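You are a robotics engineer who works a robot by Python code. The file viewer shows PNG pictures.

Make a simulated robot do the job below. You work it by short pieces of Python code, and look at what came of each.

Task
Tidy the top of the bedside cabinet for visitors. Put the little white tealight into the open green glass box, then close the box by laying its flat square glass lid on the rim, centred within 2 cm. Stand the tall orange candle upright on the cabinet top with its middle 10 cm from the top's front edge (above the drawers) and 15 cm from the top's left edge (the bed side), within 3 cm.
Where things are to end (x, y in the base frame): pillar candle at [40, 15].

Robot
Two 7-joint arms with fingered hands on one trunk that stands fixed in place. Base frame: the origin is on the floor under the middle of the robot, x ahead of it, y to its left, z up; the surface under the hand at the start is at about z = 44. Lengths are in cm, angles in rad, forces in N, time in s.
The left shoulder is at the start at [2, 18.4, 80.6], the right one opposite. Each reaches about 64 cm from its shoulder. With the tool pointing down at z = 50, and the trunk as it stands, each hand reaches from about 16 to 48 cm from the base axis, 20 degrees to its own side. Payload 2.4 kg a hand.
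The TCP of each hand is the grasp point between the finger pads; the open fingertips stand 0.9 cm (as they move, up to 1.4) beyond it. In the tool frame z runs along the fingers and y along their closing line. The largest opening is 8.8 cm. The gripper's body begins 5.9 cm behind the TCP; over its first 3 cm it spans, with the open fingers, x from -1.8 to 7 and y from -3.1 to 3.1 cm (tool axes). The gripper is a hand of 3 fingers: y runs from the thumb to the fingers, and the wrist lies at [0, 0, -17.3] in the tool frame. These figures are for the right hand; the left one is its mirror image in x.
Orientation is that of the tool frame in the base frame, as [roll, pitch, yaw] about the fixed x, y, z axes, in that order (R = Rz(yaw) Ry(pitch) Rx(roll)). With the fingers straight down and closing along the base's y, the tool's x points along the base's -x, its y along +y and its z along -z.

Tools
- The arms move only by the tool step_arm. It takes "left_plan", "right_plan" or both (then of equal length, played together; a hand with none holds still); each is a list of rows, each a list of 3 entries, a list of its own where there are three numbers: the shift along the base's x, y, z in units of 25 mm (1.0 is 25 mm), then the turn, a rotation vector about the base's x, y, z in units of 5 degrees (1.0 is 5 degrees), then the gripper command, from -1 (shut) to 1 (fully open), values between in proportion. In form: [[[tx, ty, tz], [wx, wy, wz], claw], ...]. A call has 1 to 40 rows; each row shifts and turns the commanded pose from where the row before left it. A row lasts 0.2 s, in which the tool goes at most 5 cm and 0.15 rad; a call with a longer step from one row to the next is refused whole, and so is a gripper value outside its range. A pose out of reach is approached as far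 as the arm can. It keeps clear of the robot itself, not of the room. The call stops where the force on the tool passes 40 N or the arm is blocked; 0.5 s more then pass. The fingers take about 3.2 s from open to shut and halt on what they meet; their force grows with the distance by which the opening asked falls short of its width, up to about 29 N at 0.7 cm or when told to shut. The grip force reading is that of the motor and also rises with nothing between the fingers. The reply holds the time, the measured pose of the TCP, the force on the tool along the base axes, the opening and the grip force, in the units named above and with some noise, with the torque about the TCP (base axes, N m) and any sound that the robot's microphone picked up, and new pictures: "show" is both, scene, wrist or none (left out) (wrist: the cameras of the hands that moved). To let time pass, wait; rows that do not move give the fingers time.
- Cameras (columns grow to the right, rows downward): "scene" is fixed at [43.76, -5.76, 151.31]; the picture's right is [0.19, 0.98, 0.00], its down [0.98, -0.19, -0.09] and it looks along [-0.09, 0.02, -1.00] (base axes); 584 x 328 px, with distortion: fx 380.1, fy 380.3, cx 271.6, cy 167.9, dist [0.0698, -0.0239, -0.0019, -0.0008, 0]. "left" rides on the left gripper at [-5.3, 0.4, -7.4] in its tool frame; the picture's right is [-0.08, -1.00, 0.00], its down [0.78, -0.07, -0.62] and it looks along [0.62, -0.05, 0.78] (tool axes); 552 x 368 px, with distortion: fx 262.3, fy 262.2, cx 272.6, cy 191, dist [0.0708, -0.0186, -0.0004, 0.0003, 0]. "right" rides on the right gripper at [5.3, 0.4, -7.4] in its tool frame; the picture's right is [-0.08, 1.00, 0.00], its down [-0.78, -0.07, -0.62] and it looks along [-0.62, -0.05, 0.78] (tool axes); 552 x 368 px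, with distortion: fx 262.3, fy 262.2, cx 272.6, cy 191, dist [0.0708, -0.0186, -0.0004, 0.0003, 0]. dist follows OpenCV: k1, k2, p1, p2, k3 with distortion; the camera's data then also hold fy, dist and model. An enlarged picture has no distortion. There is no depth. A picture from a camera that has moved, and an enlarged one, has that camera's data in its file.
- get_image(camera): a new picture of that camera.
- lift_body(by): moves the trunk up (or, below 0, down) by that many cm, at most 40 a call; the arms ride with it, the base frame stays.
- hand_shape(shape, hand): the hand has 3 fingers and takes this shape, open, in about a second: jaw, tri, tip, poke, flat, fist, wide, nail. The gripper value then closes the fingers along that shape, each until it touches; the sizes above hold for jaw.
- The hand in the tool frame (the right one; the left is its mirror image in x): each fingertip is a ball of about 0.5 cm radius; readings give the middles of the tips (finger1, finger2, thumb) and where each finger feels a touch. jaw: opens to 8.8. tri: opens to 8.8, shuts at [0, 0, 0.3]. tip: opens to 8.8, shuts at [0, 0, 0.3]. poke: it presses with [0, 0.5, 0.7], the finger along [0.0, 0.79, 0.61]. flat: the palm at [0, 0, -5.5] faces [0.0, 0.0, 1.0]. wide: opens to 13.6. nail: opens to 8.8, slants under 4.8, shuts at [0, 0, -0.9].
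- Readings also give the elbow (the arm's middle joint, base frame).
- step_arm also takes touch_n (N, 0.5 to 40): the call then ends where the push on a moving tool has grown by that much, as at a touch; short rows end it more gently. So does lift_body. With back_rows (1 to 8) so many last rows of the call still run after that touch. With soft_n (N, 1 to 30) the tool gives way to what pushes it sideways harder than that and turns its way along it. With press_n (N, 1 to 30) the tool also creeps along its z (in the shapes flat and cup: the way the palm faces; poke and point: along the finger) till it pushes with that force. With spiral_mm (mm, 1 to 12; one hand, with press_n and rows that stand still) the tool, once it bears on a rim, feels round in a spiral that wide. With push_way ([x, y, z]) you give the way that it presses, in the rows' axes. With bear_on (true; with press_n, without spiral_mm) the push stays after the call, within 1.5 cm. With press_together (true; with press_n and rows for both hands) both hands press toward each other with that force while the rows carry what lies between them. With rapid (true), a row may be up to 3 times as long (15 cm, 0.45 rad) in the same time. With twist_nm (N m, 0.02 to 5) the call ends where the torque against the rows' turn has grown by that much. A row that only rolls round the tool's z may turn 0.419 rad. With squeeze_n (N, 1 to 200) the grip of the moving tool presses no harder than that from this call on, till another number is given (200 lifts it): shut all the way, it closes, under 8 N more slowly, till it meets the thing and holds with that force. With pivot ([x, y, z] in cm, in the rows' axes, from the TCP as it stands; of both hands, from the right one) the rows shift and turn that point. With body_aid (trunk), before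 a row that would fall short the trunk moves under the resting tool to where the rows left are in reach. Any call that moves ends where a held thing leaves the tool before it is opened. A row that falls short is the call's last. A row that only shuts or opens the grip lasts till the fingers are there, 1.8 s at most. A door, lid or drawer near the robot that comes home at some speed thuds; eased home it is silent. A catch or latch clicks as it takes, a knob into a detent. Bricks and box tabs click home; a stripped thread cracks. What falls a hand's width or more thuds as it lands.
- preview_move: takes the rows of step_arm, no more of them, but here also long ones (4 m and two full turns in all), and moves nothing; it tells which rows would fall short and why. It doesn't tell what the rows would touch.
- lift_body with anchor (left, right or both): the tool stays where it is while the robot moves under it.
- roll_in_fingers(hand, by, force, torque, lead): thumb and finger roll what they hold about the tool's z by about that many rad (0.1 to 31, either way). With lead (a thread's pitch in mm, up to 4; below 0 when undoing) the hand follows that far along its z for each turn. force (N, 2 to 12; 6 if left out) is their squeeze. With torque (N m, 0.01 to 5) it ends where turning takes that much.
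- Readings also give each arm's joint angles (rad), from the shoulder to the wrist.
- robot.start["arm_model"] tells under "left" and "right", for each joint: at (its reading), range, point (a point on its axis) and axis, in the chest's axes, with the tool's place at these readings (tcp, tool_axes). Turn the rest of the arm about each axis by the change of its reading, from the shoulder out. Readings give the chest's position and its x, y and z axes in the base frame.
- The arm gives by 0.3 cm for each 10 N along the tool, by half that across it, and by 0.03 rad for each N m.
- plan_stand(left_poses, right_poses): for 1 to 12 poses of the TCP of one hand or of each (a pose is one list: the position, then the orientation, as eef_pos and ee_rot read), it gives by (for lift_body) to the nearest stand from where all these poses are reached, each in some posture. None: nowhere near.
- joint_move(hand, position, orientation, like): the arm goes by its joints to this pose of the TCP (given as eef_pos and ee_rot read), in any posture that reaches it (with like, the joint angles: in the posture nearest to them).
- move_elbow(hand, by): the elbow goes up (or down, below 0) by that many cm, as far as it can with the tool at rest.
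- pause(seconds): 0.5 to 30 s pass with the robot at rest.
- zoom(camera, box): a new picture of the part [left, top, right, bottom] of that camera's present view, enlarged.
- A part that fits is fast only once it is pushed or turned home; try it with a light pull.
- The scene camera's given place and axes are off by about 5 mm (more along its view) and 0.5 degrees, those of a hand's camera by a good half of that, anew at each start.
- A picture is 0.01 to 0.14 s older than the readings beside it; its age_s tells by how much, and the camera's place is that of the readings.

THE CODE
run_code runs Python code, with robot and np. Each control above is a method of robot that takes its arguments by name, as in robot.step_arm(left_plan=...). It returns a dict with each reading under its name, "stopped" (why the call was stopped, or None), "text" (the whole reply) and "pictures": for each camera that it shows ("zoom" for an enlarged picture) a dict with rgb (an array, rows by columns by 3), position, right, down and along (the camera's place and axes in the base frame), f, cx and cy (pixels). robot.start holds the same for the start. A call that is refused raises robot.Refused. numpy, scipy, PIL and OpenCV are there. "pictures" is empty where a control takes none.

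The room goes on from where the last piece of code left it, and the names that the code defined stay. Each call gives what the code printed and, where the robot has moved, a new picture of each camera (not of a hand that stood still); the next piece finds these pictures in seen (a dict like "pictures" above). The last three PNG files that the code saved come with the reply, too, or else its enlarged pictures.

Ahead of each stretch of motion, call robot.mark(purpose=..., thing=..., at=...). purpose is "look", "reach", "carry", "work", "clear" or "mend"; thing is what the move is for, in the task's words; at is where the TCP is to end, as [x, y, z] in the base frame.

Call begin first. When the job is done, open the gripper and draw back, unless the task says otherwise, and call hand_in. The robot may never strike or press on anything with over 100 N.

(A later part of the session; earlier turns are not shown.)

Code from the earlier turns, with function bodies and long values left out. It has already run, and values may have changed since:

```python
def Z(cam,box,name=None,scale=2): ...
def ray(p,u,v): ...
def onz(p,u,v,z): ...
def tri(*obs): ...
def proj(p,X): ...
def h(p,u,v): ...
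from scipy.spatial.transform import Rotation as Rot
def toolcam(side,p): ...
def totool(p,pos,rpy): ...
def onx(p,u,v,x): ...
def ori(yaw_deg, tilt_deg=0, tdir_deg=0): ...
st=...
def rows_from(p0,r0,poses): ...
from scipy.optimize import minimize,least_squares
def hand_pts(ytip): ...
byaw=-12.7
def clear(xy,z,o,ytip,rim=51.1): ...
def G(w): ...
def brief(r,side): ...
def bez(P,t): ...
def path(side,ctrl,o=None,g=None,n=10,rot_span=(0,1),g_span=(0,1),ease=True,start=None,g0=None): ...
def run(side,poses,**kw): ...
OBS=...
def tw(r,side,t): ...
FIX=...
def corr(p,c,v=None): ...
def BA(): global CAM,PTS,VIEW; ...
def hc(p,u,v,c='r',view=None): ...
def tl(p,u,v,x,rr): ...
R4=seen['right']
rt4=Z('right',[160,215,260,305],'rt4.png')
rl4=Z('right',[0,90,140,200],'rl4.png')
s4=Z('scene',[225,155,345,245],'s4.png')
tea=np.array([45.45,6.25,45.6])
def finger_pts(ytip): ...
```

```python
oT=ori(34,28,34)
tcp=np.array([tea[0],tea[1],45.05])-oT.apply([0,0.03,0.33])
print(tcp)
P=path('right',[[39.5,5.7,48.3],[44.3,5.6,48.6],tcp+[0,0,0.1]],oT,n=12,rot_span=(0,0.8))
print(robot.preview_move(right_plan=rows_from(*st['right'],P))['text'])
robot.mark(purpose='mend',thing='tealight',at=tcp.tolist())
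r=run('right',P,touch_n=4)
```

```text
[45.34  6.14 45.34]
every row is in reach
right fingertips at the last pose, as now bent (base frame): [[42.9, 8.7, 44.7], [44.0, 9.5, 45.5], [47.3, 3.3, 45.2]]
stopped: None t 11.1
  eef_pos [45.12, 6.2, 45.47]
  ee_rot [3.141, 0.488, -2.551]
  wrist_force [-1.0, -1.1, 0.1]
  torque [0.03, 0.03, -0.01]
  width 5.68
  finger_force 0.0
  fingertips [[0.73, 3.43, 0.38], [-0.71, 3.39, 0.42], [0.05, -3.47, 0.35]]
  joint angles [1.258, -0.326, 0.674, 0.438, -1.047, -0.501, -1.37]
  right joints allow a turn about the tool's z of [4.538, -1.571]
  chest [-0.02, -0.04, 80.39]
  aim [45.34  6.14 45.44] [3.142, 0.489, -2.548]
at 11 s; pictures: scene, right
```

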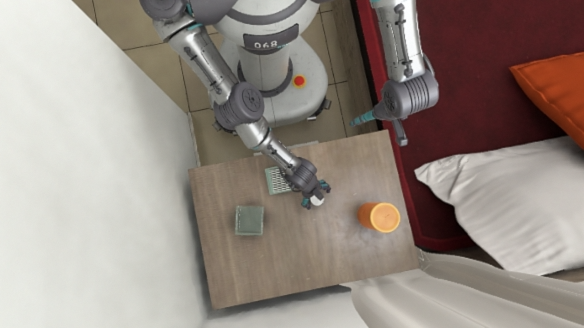

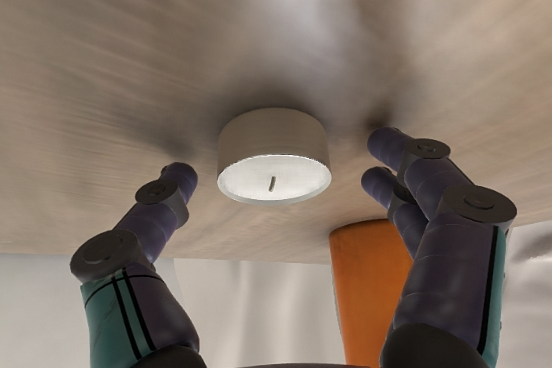

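```python
r5=r
rt5=Z('right',[205,95,345,215],'rt5.png')
s5=Z('scene',[290,172,345,218],'s5.png')
for t in r['right_fingertips']:print(tw(r,'right',t))
print(corr(rt5,CAM['r'])['position'])
```

```text
[42.82  8.79 44.79]
[43.92  9.47 45.43]
[47.15  3.39 45.14]
[38.47  2.07 49.42]
at 11 s; pictures: rt5.png, s5.png
```

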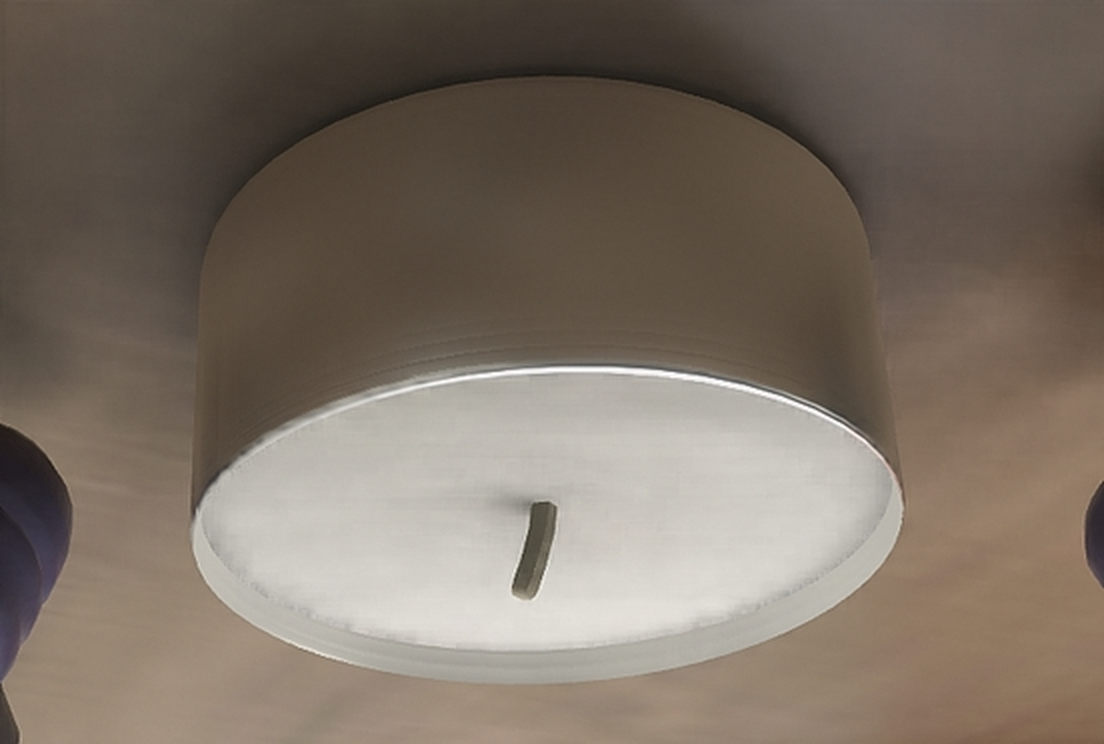

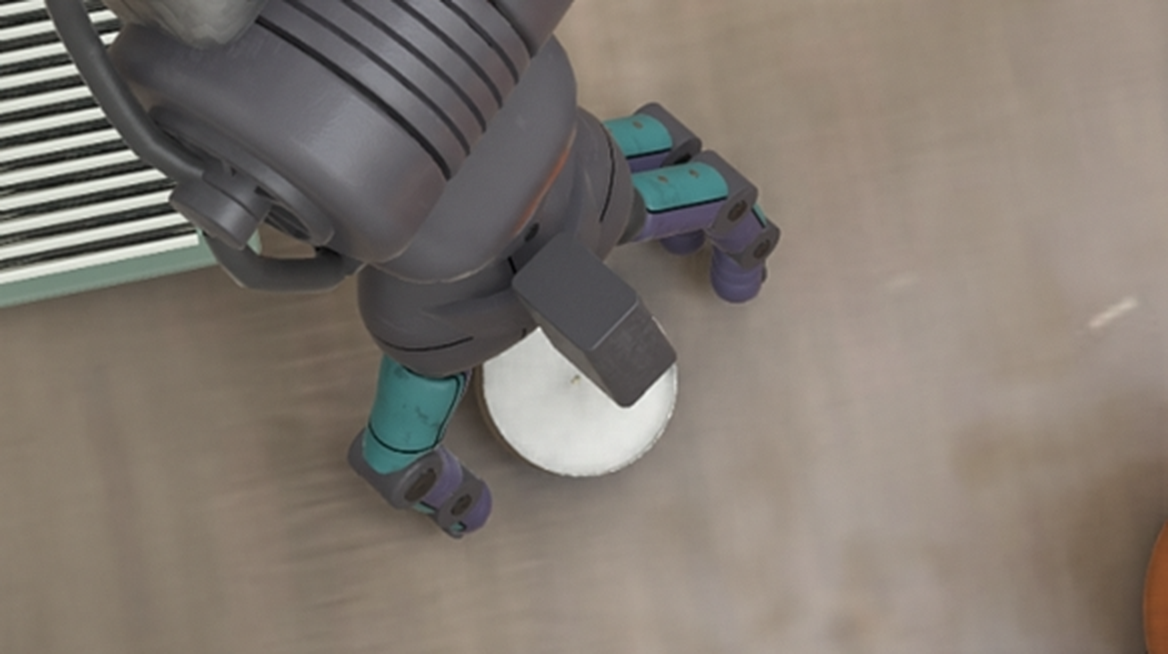

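```python
for z in (45.4,45.5,45.6,45.7,45.8):
    c,d=[onz(*hc(rt5,*uv),z) for uv in [(548,366),(545,683)]];print(z,(c+d)/2,np.linalg.norm(c-d),c)
for z in (43.9,44,44.1,44.2):print(onz(*hc(rt5,540,77),z))
robot.mark(purpose='reach',thing='tealight',at=[45.3,6.2,45.3])
p=st['right'][0]+[0.08,0,-0.14]
r=run('right',[(p,oT,G(5.0)),(p,oT,-1),(p,oT,-1),(p,oT,-1)],squeeze_n=6)
print(r['text'])
```

```text
45.4 [45.83  6.51 45.4 ] 4.151801818943906 [44.03  5.48 45.4 ]
45.5 [45.65  6.39 45.5 ] 4.048398490104428 [43.89  5.39 45.5 ]
45.6 [45.46  6.28 45.6 ] 3.944995161264949 [43.75  5.31 45.6 ]
45.7 [45.28  6.17 45.7 ] 3.8415918324254648 [43.61  5.22 45.7 ]
45.8 [45.1   6.06 45.8 ] 3.738188503586 [43.48  5.14 45.8 ]
[43.82  5.38 43.9 ]
[43.73  5.32 44.  ]
[43.63  5.26 44.1 ]
[43.53  5.2  44.2 ]
stopped: None t 14.9
  eef_pos [45.19, 6.29, 45.27]
  ee_rot [3.137, 0.489, -2.555]
  wrist_force [-1.0, 0.3, 2.6]
  torque [0.07, 0.1, -0.02]
  width 3.29
  finger_force 6.0
  fingertips [[0.76, 2.16, 0.26], [-0.79, 2.0, 0.26], [0.06, -2.19, 0.24]]
  joint angles [1.234, -0.335, 0.691, 0.393, -1.035, -0.515, -1.41]
  left_mean force [-0.05, 0.12, -0.29]
  right_mean force [-0.76, 0.67, 2.81]
  right_touch [[0.86, 2.08, 0.74], [-0.63, 1.61, 0.29], [0.02, -1.85, 0.21]]
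  right joints allow a turn about the tool's z of [4.538, -1.571]
  chest [-0.04, -0.03, 80.39]
  aim [45.42  6.14 45.3 ] [3.142, 0.489, -2.548]
clock: 14.9
left_eef_pos: [31.55, 17.61, 76.79]
left_ee_rot: [-3.14, 0.0, -3.141]
left_wrist_force: [0.1, 0.4, -0.1]
left_mean force: [-0.05, 0.12, -0.29]
left_torque: [-0.01, 0.03, 0.04]
left_width: 8.81
left_finger_force: 0.1
left_shape: jaw
left_fingertips: [[-0.74, 4.91, 0.28], [0.8, 4.91, 0.24], [-0.04, -5.02, 0.34]]
left_joint angles: [2.859, -0.166, -0.108, 1.806, 0.215, -1.077, 1.408]
left_elbow: [11.33, 14.75, 102.62]
right_eef_pos: [45.19, 6.29, 45.27]
right_ee_rot: [3.137, 0.489, -2.555]
right_wrist_force: [-1.0, 0.3, 2.6]
right_mean force: [-0.76, 0.67, 2.81]
right_torque: [0.07, 0.1, -0.02]
right_width: 3.29
right_finger_force: 6.0
right_shape: jaw
right_fingertips: [[0.76, 2.16, 0.26], [-0.79, 2.0, 0.26], [0.06, -2.19, 0.24]]
right_touch: [[0.86, 2.08, 0.74], [-0.63, 1.61, 0.29], [0.02, -1.85, 0.21]]
right_joint angles: [1.234, -0.335, 0.691, 0.393, -1.035, -0.515, -1.41]
right_elbow: [22.07, -8.95, 71.43]
right joints allow a turn about the tool's z of: [4.538, -1.571]
trunk travel left (down, up): [-1.9, 81.1]
chest position: [-0.04, -0.03, 80.39]
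chest axes: [[1.0, 0.0, 0.0], [0.0, 1.0, -0.0001], [0.0, 0.0001, 1.0]]
at 15 s; pictures: scene, right
```

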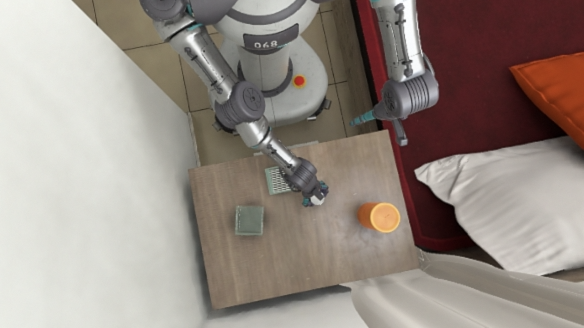

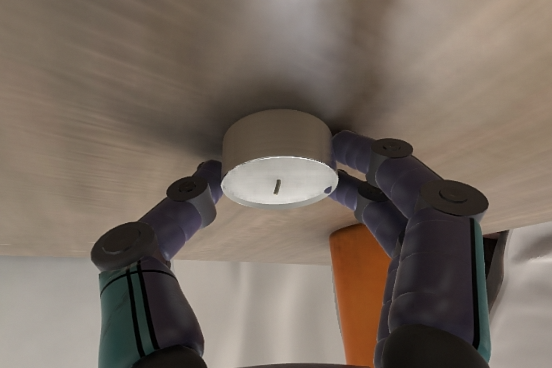

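```python
boxc=np.mean([PTS['box'+k] for k in 'ABCD'],axis=0);print(boxc)
oB=ori(32.3,20,32.3)
d=Rot.from_euler('z',byaw,degrees=True).apply([0.69,-0.06,0])
hov=boxc+d;hov[2]=53.6
P=path('right',[[45.2,6.2,54],[46,-2,57],[47.6,-12.5,57.5],hov],oB,n=16,rot_span=(0.3,1))
print(robot.preview_move(right_plan=rows_from(*st['right'],P))['text'])
print(np.array([x[0] for x in P]))
robot.mark(purpose='carry',thing='tealight',at=[float(hov[0]),float(hov[1]),49.5])
r=run('right',P)
r6=r
rb6=Z('right',[150,10,410,220],'rb6.png')
s6=Z('scene',[215,190,285,250],'s6.png')
```

```text
[ 47.56 -13.05  50.7 ]
every row is in reach
right fingertips at the last pose, as now bent (base frame): [[46.4, -11.7, 53.0], [47.8, -11.1, 53.6], [49.4, -15.1, 53.3]]
[[ 45.41   6.13  45.83]
 [ 45.39   6.06  46.76]
 [ 45.39   5.81  48.04]
 [ 45.41   5.25  49.58]
 [ 45.49   4.23  51.21]
 [ 45.64   2.73  52.74]
 [ 45.85   0.82  54.02]
 [ 46.12  -1.34  54.98]
 [ 46.42  -3.62  55.64]
 [ 46.74  -5.87  56.  ]
 [ 47.07  -8.    56.08]
 [ 47.39  -9.89  55.9 ]
 [ 47.69 -11.44  55.46]
 [ 47.95 -12.53  54.81]
 [ 48.13 -13.09  54.1 ]
 [ 48.22 -13.26  53.6 ]]
stopped: None t 18.5
  eef_pos [48.06, -13.36, 53.5]
  ee_rot [-3.138, 0.349, -2.576]
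  wrist_force [-0.5, 0.5, 0.0]
  torque [-0.02, -0.01, -0.02]
  width 3.28
  finger_force 4.3
  fingertips [[0.81, 2.14, 0.32], [-0.91, 1.98, 0.41], [-0.02, -2.39, 0.31]]
  joint angles [1.67, 0.307, 0.747, 1.047, -0.991, -0.62, -1.63]
  right_touch [[0.7, 1.8, 0.34], [-0.61, 1.58, 0.37], [-0.01, -1.98, 0.25]]
  right joints allow a turn about the tool's z of [5.76, -1.396]
  chest [-0.01, -0.01, 80.83]
  aim [ 48.22 -13.26  53.6 ] [-3.142, 0.349, -2.578]
at 19 s; pictures: scene, right, rb6.png, s6.png
```

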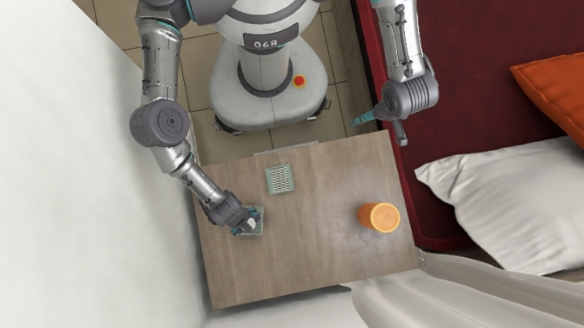

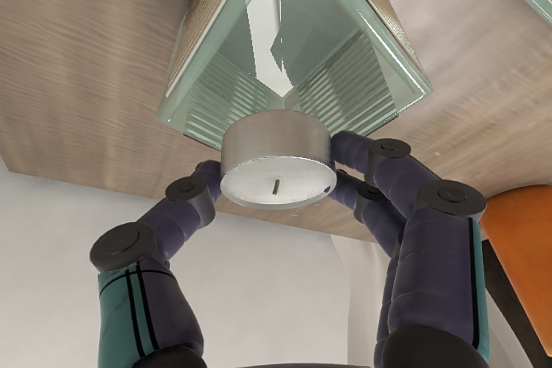

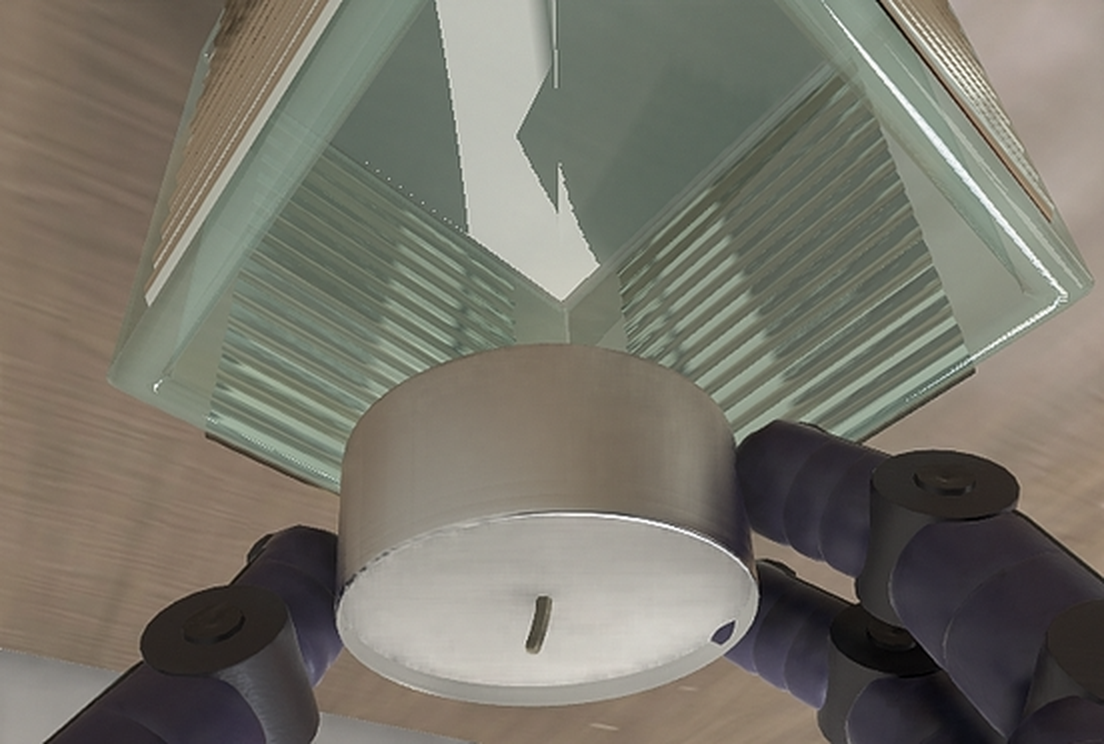

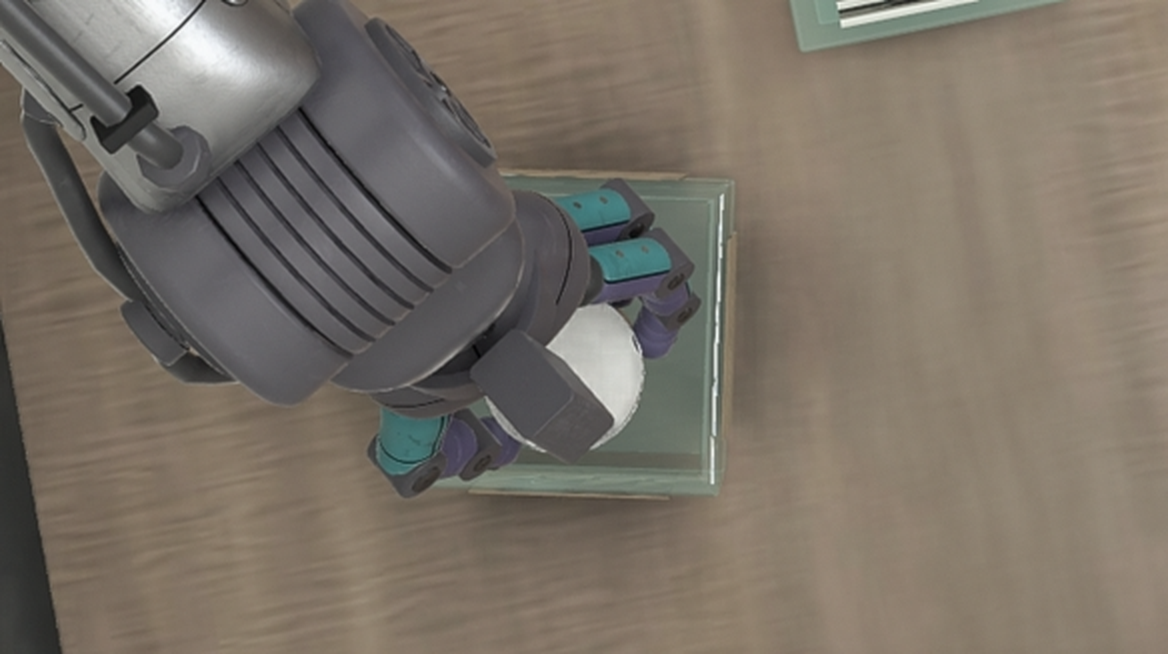

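```python
R6=seen['right']
OBS['boxD'].append(('r',5,h(rb6,108,381)));OBS['boxB'].append(('r',5,h(rb6,1096,288)))
OBS['cab2'].append(('r',5,(R6,8,170)))
OBS['scr2'].append(('r',5,h(rb6,0,0)));OBS['scr2'].pop()
OBS['wickb2'].append(('r',6,h(rt5,545,506)))
FIX+= [('s',h(s5,738,278),tw(r5,'right',[-0.8,3.4,0.35])),('s',h(s5,468,510),tw(r5,'right',[0,-3.47,0.35])),('s',h(s6,656,338),tw(r6,'right',[-0.85,2.0,0.35]))]
BA()
for z in (50.7,50.9,51.1): 
    a,b=onz(*hc(rb6,108,381),z),onz(*hc(rb6,1096,288),z);print(z,a,b,(a+b)/2,np.linalg.norm(a-b))
for z in (44.5,44.8,45.1):print(onz(*hc(rb6,565,302),z))
print(tl(rb6,945,478,1.55,r6),tl(rb6,212,624,.8,r6),tl(R6,900.5,390.5,1.65,r6),tl(R6,238.5,480.5,.9,r6))
```

```text
cost 8.091268427075223 188 1.340397117048044
s [-0.09  0.11 -0.49] [-0.12 -0.22  0.48]
r [-0.17  0.17  0.3 ] [ 0.1  -0.02 -0.03]
l [-0.16 -0.29 -0.02] [ 0.12 -0.1  -0.11]
lidA [34.39 -6.43 44.62]
lidB [34.38  0.71 44.58]
lidC [41.79  0.68 44.72]
lidD [41.78 -6.41 44.83]
strA [34.81 -5.28 44.97]
strB [34.82 -0.47 44.89]
strC [41.37 -0.48 44.9 ]
strD [41.38 -5.28 44.94]
plugB [34.98  0.06 44.06]
plugC [41.18  0.07 44.13]
wickb [37.69  6.08 45.45]
wickt [37.8   6.01 45.84]
scratch [46.27 17.15 43.9 ]
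scr2 [51.02  4.41 43.99]
boxA [ 43.04 -15.69  50.73]
boxB [44.64 -8.65 50.66]
boxC [ 51.95 -10.4   50.55]
boxD [ 50.29 -17.33  50.71]
cab1 [ 30.12 -27.93  43.67]
cab2 [ 69.22 -27.76  44.06]
wickb2 [45.42  6.26 45.32]
50.7 [ 50.25 -17.31  50.7 ] [44.6  -8.71 50.7 ] [ 47.42 -13.01  50.7 ] 10.28582045434063
50.9 [ 50.03 -17.3   50.9 ] [44.53 -8.92 50.9 ] [ 47.28 -13.11  50.9 ] 10.025513557070681
51.1 [ 49.82 -17.29  51.1 ] [44.46 -9.12 51.1 ] [ 47.14 -13.2   51.1 ] 9.765206659800718
[ 51.32 -10.69  44.5 ]
[ 51.12 -10.82  44.8 ]
[ 50.92 -10.95  45.1 ]
[ 1.55  2.97 -1.38] [ 0.8  -2.4  -1.47] [ 1.65  3.3  -3.46] [ 0.9  -3.28 -3.39]
at 19 s; pictures: none, as the robot has not moved
```

```python
boxc=np.array([47.45,-13.02,50.72])
def finger_pts(ytip):
    k=(ytip-2.2)/(3.43-2.2)
    P=np.array([[ytip,0.33],[2.68+0.92*k,-1.4],[3.3+0.45*k,-3.42],[2.2,-6.4]]);rad=[0.55,0.6,0.68,0.8];out=[]
    for i in range(3):
        for t in np.linspace(0,1,12):out.append(list(P[i]*(1-t)+P[i+1]*t)+[rad[i]*(1-t)+rad[i+1]*t])
    return np.array(out)
oB=ori(32.3,17,32.3)
for z in (49.5,49,48.5,48):
    q=minimize(lambda xy:-clear(xy,z,oB,2.5,50.72),[0.1,0.1],method='Nelder-Mead',options=dict(initial_simplex=[[0,0],[.5,0],[0,.5]]))
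    print(z,q.x,round(-q.fun,2),round(clear(q.x,z,oB,2.2,50.72),2))
    if z==49:xy=q.x
tg=boxc+Rot.from_euler('z',byaw,degrees=True).apply([xy[0],xy[1],0])+oB.apply([0,-0.08,0]);tg[2]=48.9
off=np.array([-0.16,-0.08,-0.1]);print(tg)
r=run('right',path('right',[tg-off],oB,n=10,rot_span=(0,0.6)),touch_n=2)
s7=Z('scene',[215,190,285,250],'s7.png')
```

```text
49.5 [ 0.54 -0.1 ] 0.17 0.31
49 [ 0.75 -0.04] 0.07 0.19
48.5 [0.83 0.05] -0.04 0.06
48 [0.97 0.13] -0.14 -0.06
[ 48.21 -13.29  48.9 ]
stopped: stopped in row 10 (right hand): the force on the tool changed by as much as was asked; the commanded pose now lies on the row's line, as far along as the tool got t 21.3
  eef_pos [48.31, -13.21, 49.26]
  ee_rot [3.139, 0.3, -2.577]
  wrist_force [-0.6, 0.6, 0.0]
  torque [-0.02, -0.09, 0.01]
  width 3.31
  finger_force 4.6
  fingertips [[0.81, 2.14, 0.32], [-0.81, 1.82, 0.27], [-0.02, -2.39, 0.31]]
  joint angles [1.487, 0.218, 0.798, 0.778, -0.932, -0.686, -1.766]
  right_touch [[0.68, 1.69, 0.41], [-0.64, 1.58, 0.28], [-0.02, -2.03, 0.19]]
  right joints allow a turn about the tool's z of [5.411, -1.222]
  stopped in row 10 (right hand) the force on the tool changed by as much as was asked; the commanded pose now lies on the row's line, as far along as the tool got
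  chest [-0.02, -0.01, 80.83]
  aim [ 48.37 -13.21  49.  ] [-3.142, 0.297, -2.578]
at 21 s; pictures: scene, right, s7.png
```

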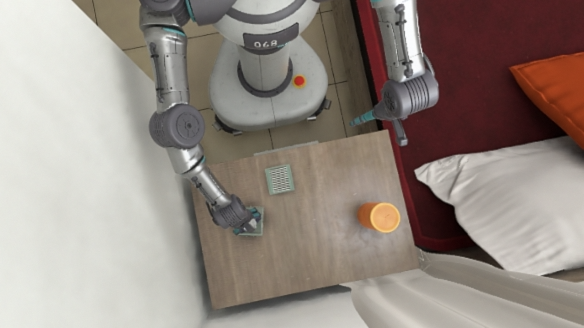

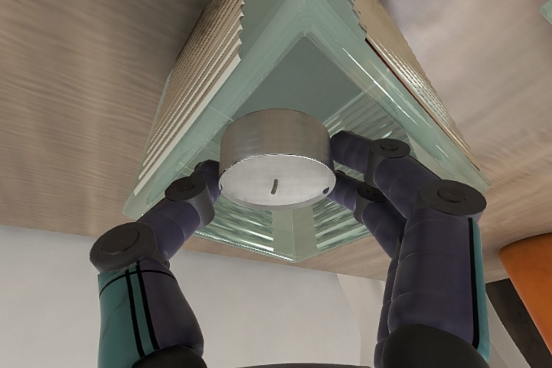

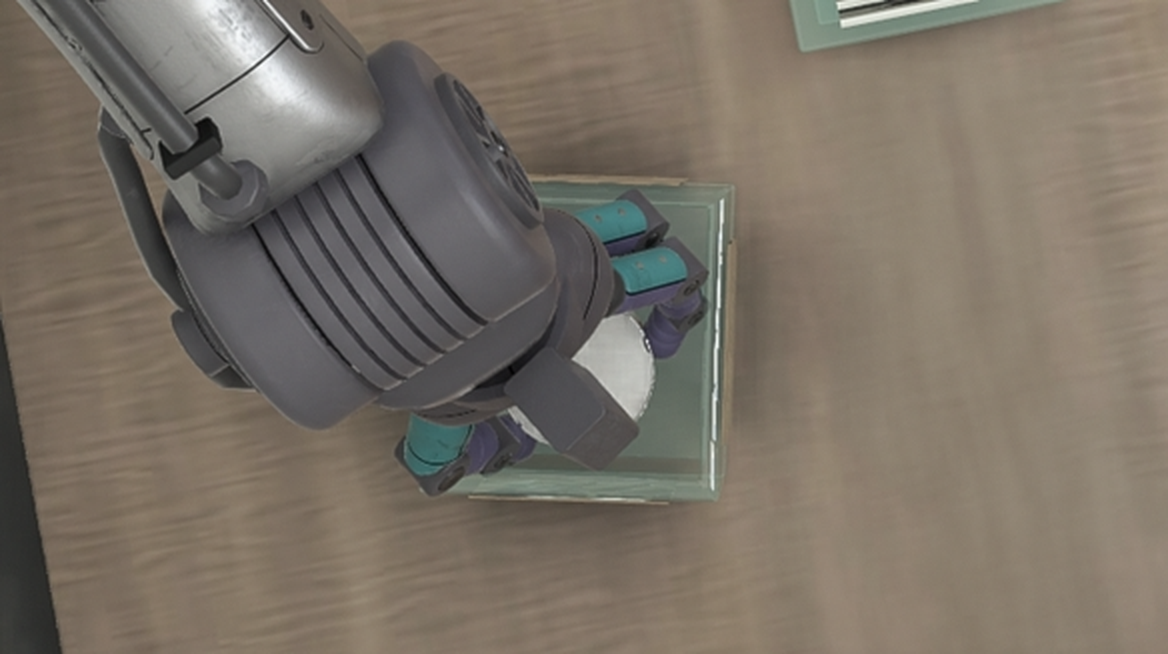

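```python
robot.mark(purpose='clear',thing='tealight',at=[48.1,-13.2,49.3])
p,o=st['right'];p=p+[-0.15,0.0,0.03]
r=run('right',[(p,o,G(4.2))]*4)
s7=Z('scene',[215,190,285,250],'s7.png')
```

```text
stopped: None t 22.5
  eef_pos [48.08, -13.32, 49.46]
  ee_rot [3.141, 0.302, -2.575]
  wrist_force [0.6, -0.2, -0.3]
  torque [-0.1, 0.0, 0.07]
  width 3.68
  finger_force 0.0
  fingertips [[0.76, 2.27, 0.29], [-0.82, 2.03, 0.32], [0.02, -2.62, 0.33]]
  joint angles [1.496, 0.222, 0.791, 0.798, -0.937, -0.679, -1.756]
  left_mean force [0.01, -0.11, -0.05]
  right_mean force [0.64, 0.34, 0.19]
  right_touch [[1.15, 3.81, -1.87], [-1.05, 3.38, -0.81], [0.27, -3.57, -1.58]]
  right joints allow a turn about the tool's z of [5.411, -1.222]
  chest [-0.01, -0.01, 80.83]
  aim [ 48.16 -13.21  49.29] [3.139, 0.3, -2.577]
at 22 s; pictures: scene, right, s7.png
```

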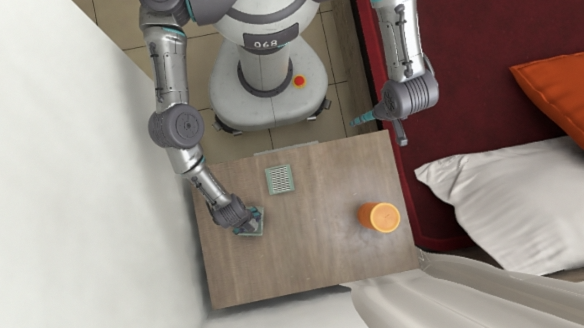

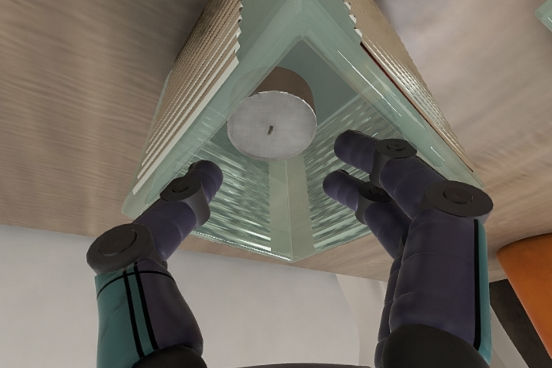

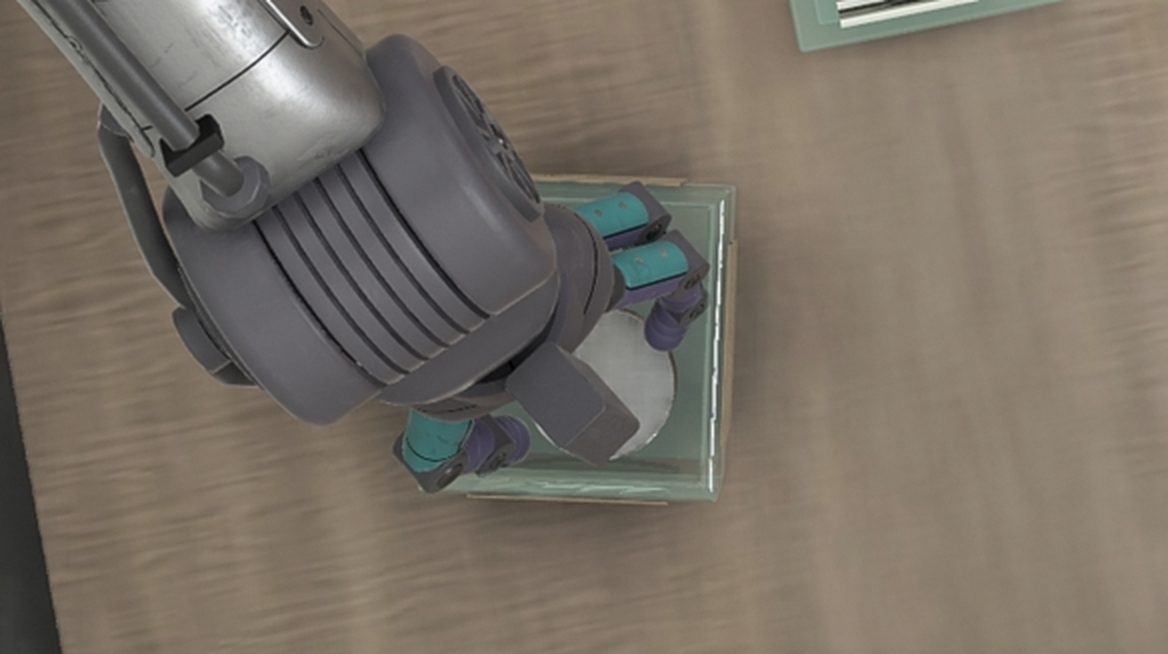

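```python
lidc=np.mean([PTS['lid'+k] for k in 'ABCD'],axis=0);print(lidc)
oL=ori(0,4,0)
for tilt in (3,4,5):
    print(tilt,robot.preview_move(right_plan=rows_from(*st['right'],[([47,-13,55],oB,0),([38.1,-2.9,50],oL,0),([38.1,-2.9,44.8],oL,0),([38.1,-2.9,54],oL,0),([47.6,-13,54],ori(-12.7,tilt,-12.7),0),([47.6,-13,51],ori(-12.7,tilt,-12.7),0)]))['text'].split('\n')[0])
p,o=st['right']
robot.mark(purpose='clear',thing='tealight',at=[47.7,-13.3,53])
P=[(p,o,G(3.1)),(p+[0,0,0.05],o,G(3.1))]+path('right',[p+[-0.4,-0.1,3.8]],o,G(3.1),n=5,g0=G(3.1),start=(p+[0,0,0.05],o))
r=run('right',P)
robot.mark(purpose='reach',thing='glass lid',at=[float(lidc[0]),float(lidc[1]),45])
P=path('right',[[46,-11.5,55.5],[39,-4,55.5],[lidc[0],lidc[1],48.5]],oL,1.0,n=12,g0=1.0)
r=run('right',P)
r8=r
s8=Z('scene',[224,196,276,246],'s8.png')
rl8=Z('right',[130,10,420,215],'rl8.png')
```

```text
[38.08 -2.86 44.69]
3 right hand would fall short: row 6 (row 6: the arm is stretched; short by 0.7 cm and 0.0 rad; no clear posture reaches the last pose from here; it does with the tool turned by [-0.052, -0.262, 0.0] rad about the base axes; with body_aid the robot looks for a place from which the rows are in reach)
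4 every row is in reach
5 every row is in reach
stopped: stopped in row 3 (right hand): the held thing left the tool; the commanded pose is now the measured one t 23.4
  eef_pos [48.2, -13.19, 49.5]
  ee_rot [3.139, 0.301, -2.576]
  wrist_force [-0.1, -1.1, 0.5]
  torque [0.03, 0.0, 0.02]
  width 3.09
  finger_force 0.1
  fingertips [[0.81, 2.0, 0.3], [-0.82, 2.03, 0.32], [-0.02, -2.04, 0.24]]
  joint angles [1.503, 0.225, 0.791, 0.806, -0.937, -0.677, -1.751]
  right_touch [None, [-1.19, 3.28, -0.7], None]
  right joints allow a turn about the tool's z of [5.411, -1.222]
  stopped in row 3 (right hand) the held thing left the tool; the commanded pose is now the measured one
  chest [-0.02, -0.01, 80.84]
  aim [ 47.76 -13.31  53.09] [3.139, 0.3, -2.577]
stopped: None t 26.2
  eef_pos [37.95, -2.9, 48.4]
  ee_rot [-3.139, 0.067, 3.141]
  wrist_force [0.6, 0.1, -0.4]
  torque [0.01, 0.03, 0.04]
  width 8.71
  finger_force 0.1
  fingertips [[0.79, 5.03, 0.27], [-0.77, 4.86, 0.34], [-0.04, -4.98, 0.22]]
  joint angles [1.712, -0.164, 0.473, 1.194, -0.845, -0.639, -0.634]
  right joints allow a turn about the tool's z of [4.014, -2.443]
  chest [-0.02, -0.01, 80.83]
  aim [38.08 -2.86 48.5 ] [-3.142, 0.07, 3.142]
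at 26 s; pictures: scene, right, s8.png, rl8.png
```

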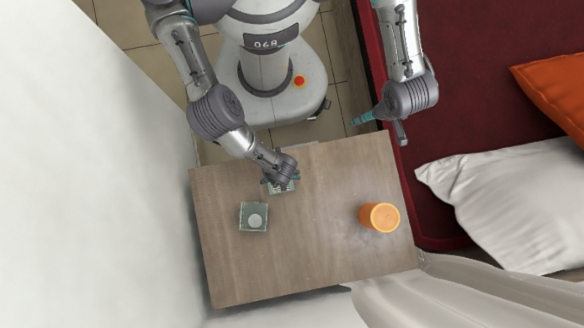

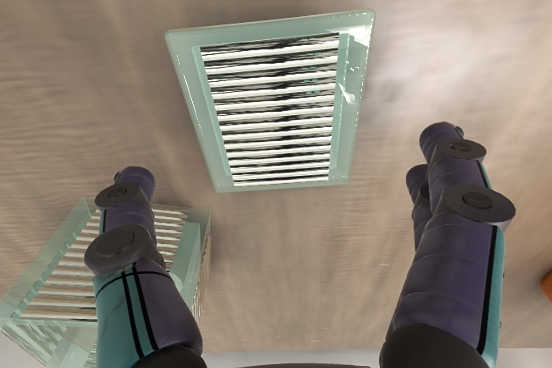

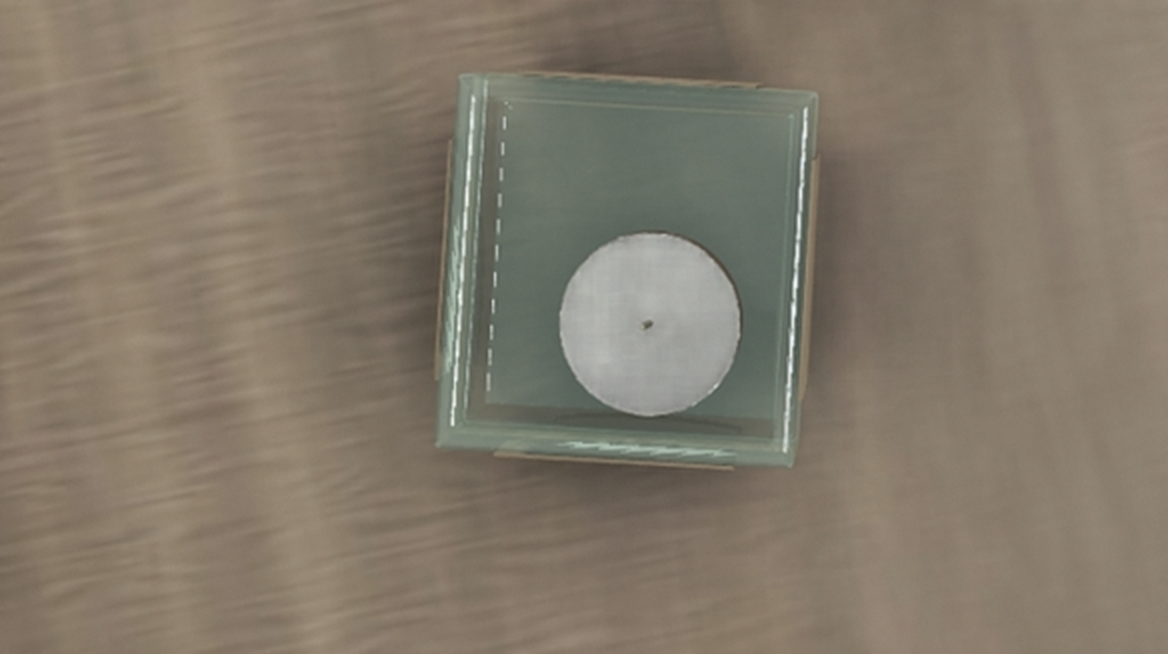

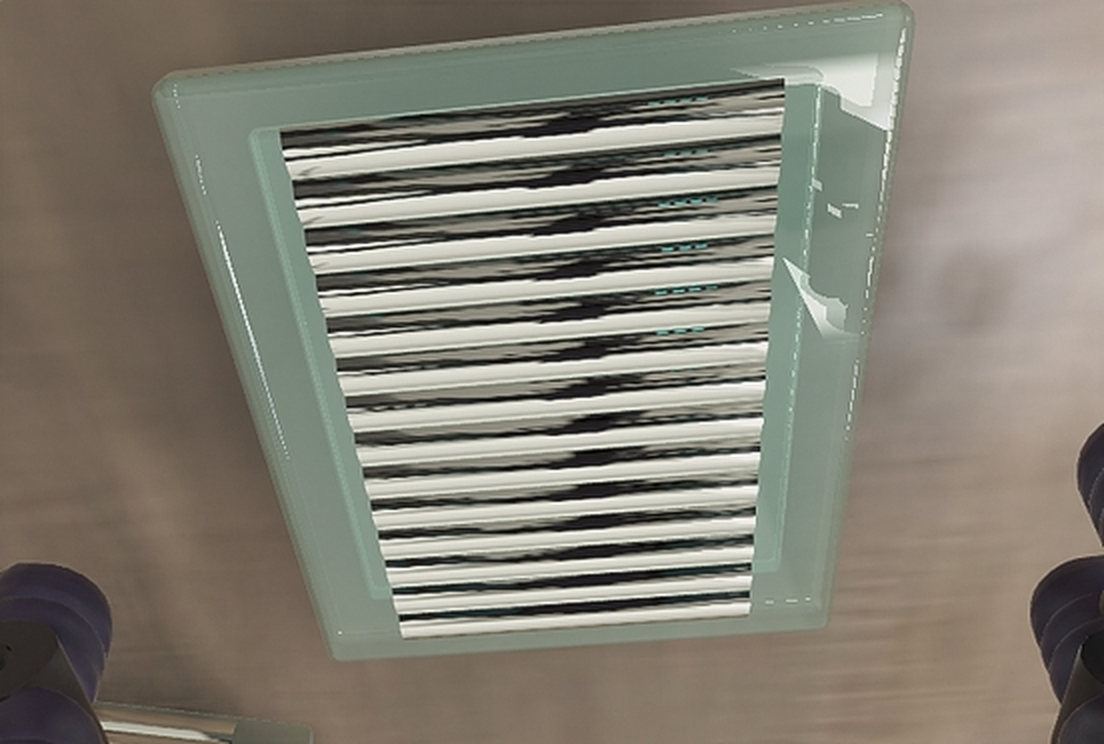

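```python
for n,uv in dict(strA=(280,131),strB=(785,78),strC=(749,615),strD=(402,639),lidA=(152,85),lidB=(914,6),lidC=(829,627),lidD=(333,661)).items():
    print(n,proj(corr(rl8,CAM['r']),PTS[n])*2+.5,uv);OBS[n].append(('r',7,h(rl8,*uv)))
BA()
bx=np.array([onz(*hc(s8,*uv,'s',0),50.7) for uv in [(460,73),(819,92),(794,467),(436,446)]]);print(bx,bx.mean(0))
v=bx[3]-bx[0]+bx[2]-bx[1];w=bx[1]-bx[0]+bx[2]-bx[3];print(np.degrees(np.arctan2(v[1],v[0])),np.degrees(np.arctan2(-w[0],w[1])))
lidc=np.mean([PTS['lid'+k] for k in 'ABCD'],axis=0);print(lidc)
robot.mark(purpose='reach',thing='glass lid',at=[float(lidc[0]),float(lidc[1]),44.9])
x,y=lidc[0]+0.1,lidc[1]+0.04
P=[(np.array([x,y,z]),oL,1.0) for z in (48,47.5,47,46.5,46,45.6,45.35,45.2,45.1,45.0,44.9,44.8,44.7)]
r=run('right',P,touch_n=2)
```

```text
strA [284.86 143.96] (280, 131)
strB [790.21  93.47] (785, 78)
strC [751.1  624.72] (749, 615)
strD [408.91 649.91] (402, 639)
lidA [163.71  97.66] (152, 85)
lidB [916.59  19.68] (914, 6)
lidC [829.52 633.47] (829, 627)
lidD [337.58 670.31] (333, 661)
cost 10.49608908432349 210 1.3291361352351576
s [-0.09  0.11 -0.49] [-0.1  -0.23  0.5 ]
r [-0.16  0.17  0.29] [ 0.1  -0.03 -0.01]
l [-0.17 -0.25 -0.03] [ 0.11 -0.09 -0.09]
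lidA [34.35 -6.46 44.7 ]
lidB [34.35  0.69 44.63]
lidC [41.74  0.68 44.77]
lidD [41.74 -6.43 44.81]
strA [34.78 -5.28 45.  ]
strB [34.77 -0.49 44.9 ]
strC [41.33 -0.48 44.9 ]
strD [41.33 -5.32 44.9 ]
plugB [34.94  0.05 44.1 ]
plugC [41.15  0.06 44.14]
wickb [37.66  6.07 45.46]
wickt [37.77  5.99 45.87]
scratch [46.24 17.13 43.9 ]
scr2 [50.98  4.4  44.  ]
boxA [ 43.   -15.7   50.74]
boxB [44.61 -8.66 50.67]
boxC [ 51.91 -10.41  50.56]
boxD [ 50.25 -17.34  50.72]
cab1 [ 30.07 -27.94  43.67]
cab2 [ 69.17 -27.77  44.06]
wickb2 [45.38  6.25 45.33]
[[ 42.11 -14.36  50.7 ]
 [ 43.91  -7.33  50.7 ]
 [ 51.15  -9.29  50.7 ]
 [ 49.33 -16.24  50.7 ]] [ 46.63 -11.8   50.7 ]
-14.84947046061677 -14.474790360681192
[38.04 -2.88 44.73]
stopped: stopped in row 13 (right hand): the force on the tool changed by as much as was asked; the commanded pose now lies on the row's line, as far along as the tool got t 29.6
  eef_pos [38.13, -2.7, 44.88]
  ee_rot [-3.141, 0.067, 3.141]
  wrist_force [0.1, -0.8, 2.0]
  torque [0.01, 0.01, 0.0]
  width 8.82
  finger_force 0.1
  fingertips [[0.79, 5.03, 0.27], [-0.77, 4.86, 0.34], [-0.01, -5.03, 0.25]]
  joint angles [1.557, -0.19, 0.447, 1.028, -0.85, -0.635, -0.677]
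  right_touch [[0.83, 4.97, 0.69], None, [-0.06, -5.01, 0.83]]
  right joints allow a turn about the tool's z of [4.014, -2.443]
  stopped in row 13 (right hand) the force on the tool changed by as much as was asked; the commanded pose now lies on the row's line, as far along as the tool got
  chest [-0.03, -0.01, 80.84]
  aim [38.14 -2.84 44.7 ] [3.142, 0.07, 3.142]
at 30 s; pictures: scene, right
```

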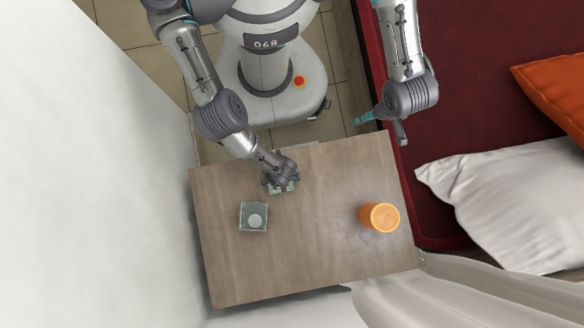

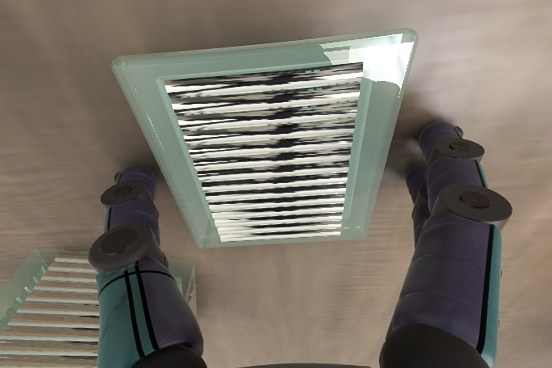

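```python
p,o=st['right'];p=p+[0,-0.12,0.03]
r=run('right',[(p,o,G(8.0)),(p,o,-1),(p,o,-1),(p,o,-1)],squeeze_n=7.5)
r9=r
rl9=Z('right',[90,15,470,260],'rl9.png')
```

```text
stopped: None t 30.9
  eef_pos [38.25, -2.92, 45.05]
  ee_rot [-3.14, 0.07, -3.141]
  wrist_force [-0.8, 0.8, 5.4]
  torque [0.11, 0.01, 0.0]
  width 7.63
  finger_force 7.0
  fingertips [[0.89, 4.21, 0.48], [-0.81, 3.97, 0.46], [0.0, -4.06, 0.48]]
  joint angles [1.567, -0.187, 0.447, 1.04, -0.85, -0.634, -0.677]
  left_mean force [-0.06, -0.29, 0.06]
  right_mean force [-0.11, -0.04, 4.97]
  right_touch [[0.88, 4.58, 1.0], [-0.76, 3.69, 0.49], [0.09, -3.93, 0.54]]
  right joints allow a turn about the tool's z of [4.014, -2.443]
  chest [-0.03, 0.0, 80.84]
  aim [38.13 -2.82 44.91] [-3.141, 0.067, 3.141]
at 31 s; pictures: scene, right, rl9.png
```

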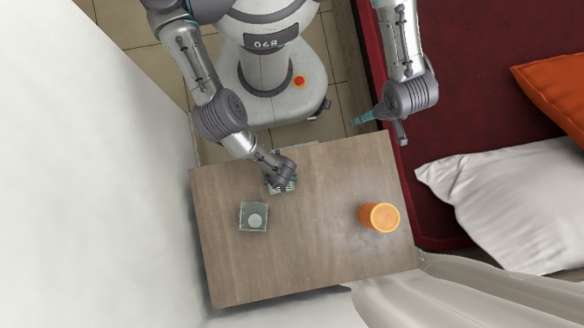

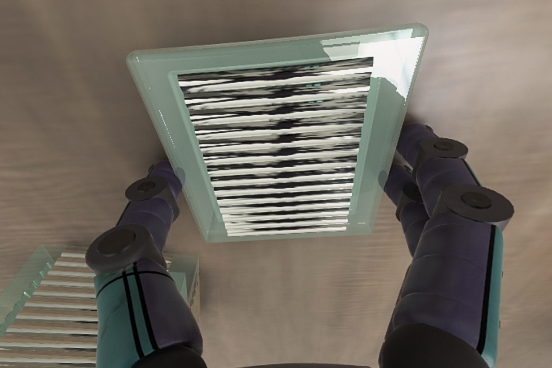

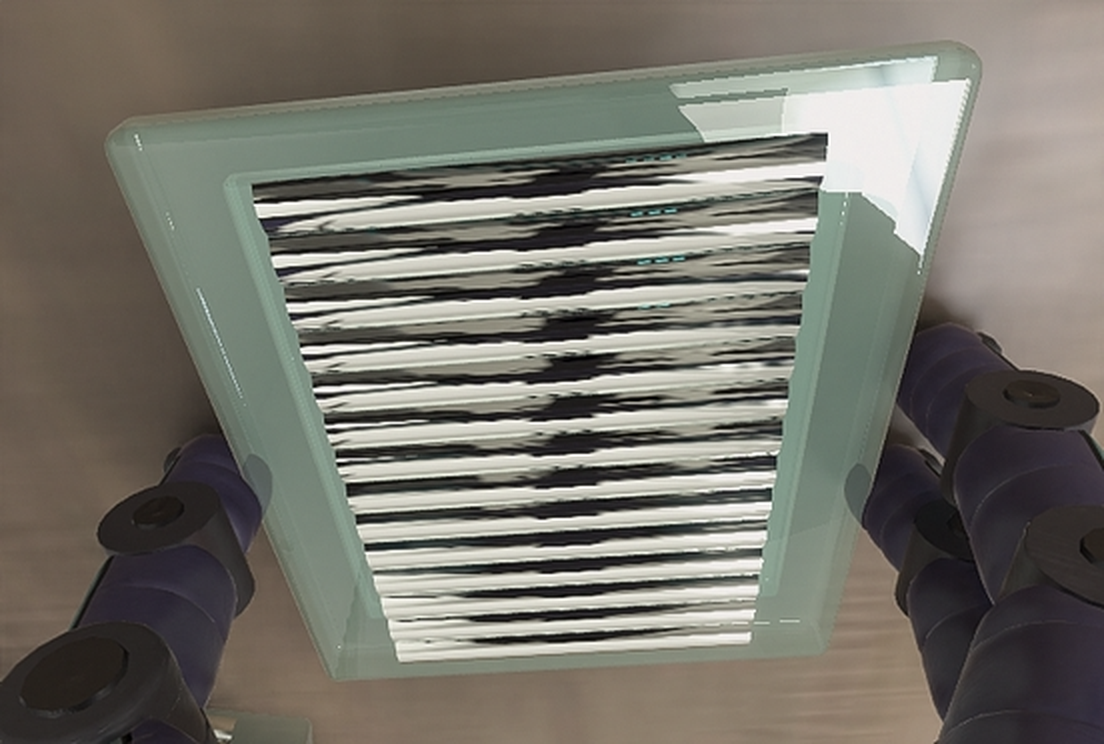

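```python
robot.mark(purpose='carry',thing='glass lid',at=[46.7,-11.8,51.3])
p,o=st['right']
P=[(p+[0,0,dz],o,-1) for dz in (0.1,0.17,0.22,0.25,0.28,0.35,0.6,1.1,1.7,2.2)]
r=run('right',P,squeeze_n=9)
r10=r
rl10=Z('right',[90,15,470,260],'rl10.png')
```

```text
stopped: None t 33.2
  eef_pos [38.09, -2.76, 46.85]
  ee_rot [-3.137, 0.07, 3.142]
  wrist_force [-0.2, 0.8, -0.7]
  torque [0.0, -0.01, 0.01]
  width 7.02
  finger_force 9.1
  fingertips [[0.78, 3.9, 0.4], [-0.78, 3.83, 0.36], [0.0, -3.93, 0.4]]
  joint angles [1.653, -0.18, 0.452, 1.134, -0.841, -0.628, -0.649]
  right_touch [[0.8, 3.57, 0.41], [-0.83, 3.64, 0.41], [0.01, -3.57, 0.15]]
  right joints allow a turn about the tool's z of [4.014, -2.443]
  chest [-0.02, -0.01, 80.84]
  aim [38.13 -2.82 47.11] [-3.141, 0.067, 3.141]
at 33 s; pictures: scene, right, rl10.png
```

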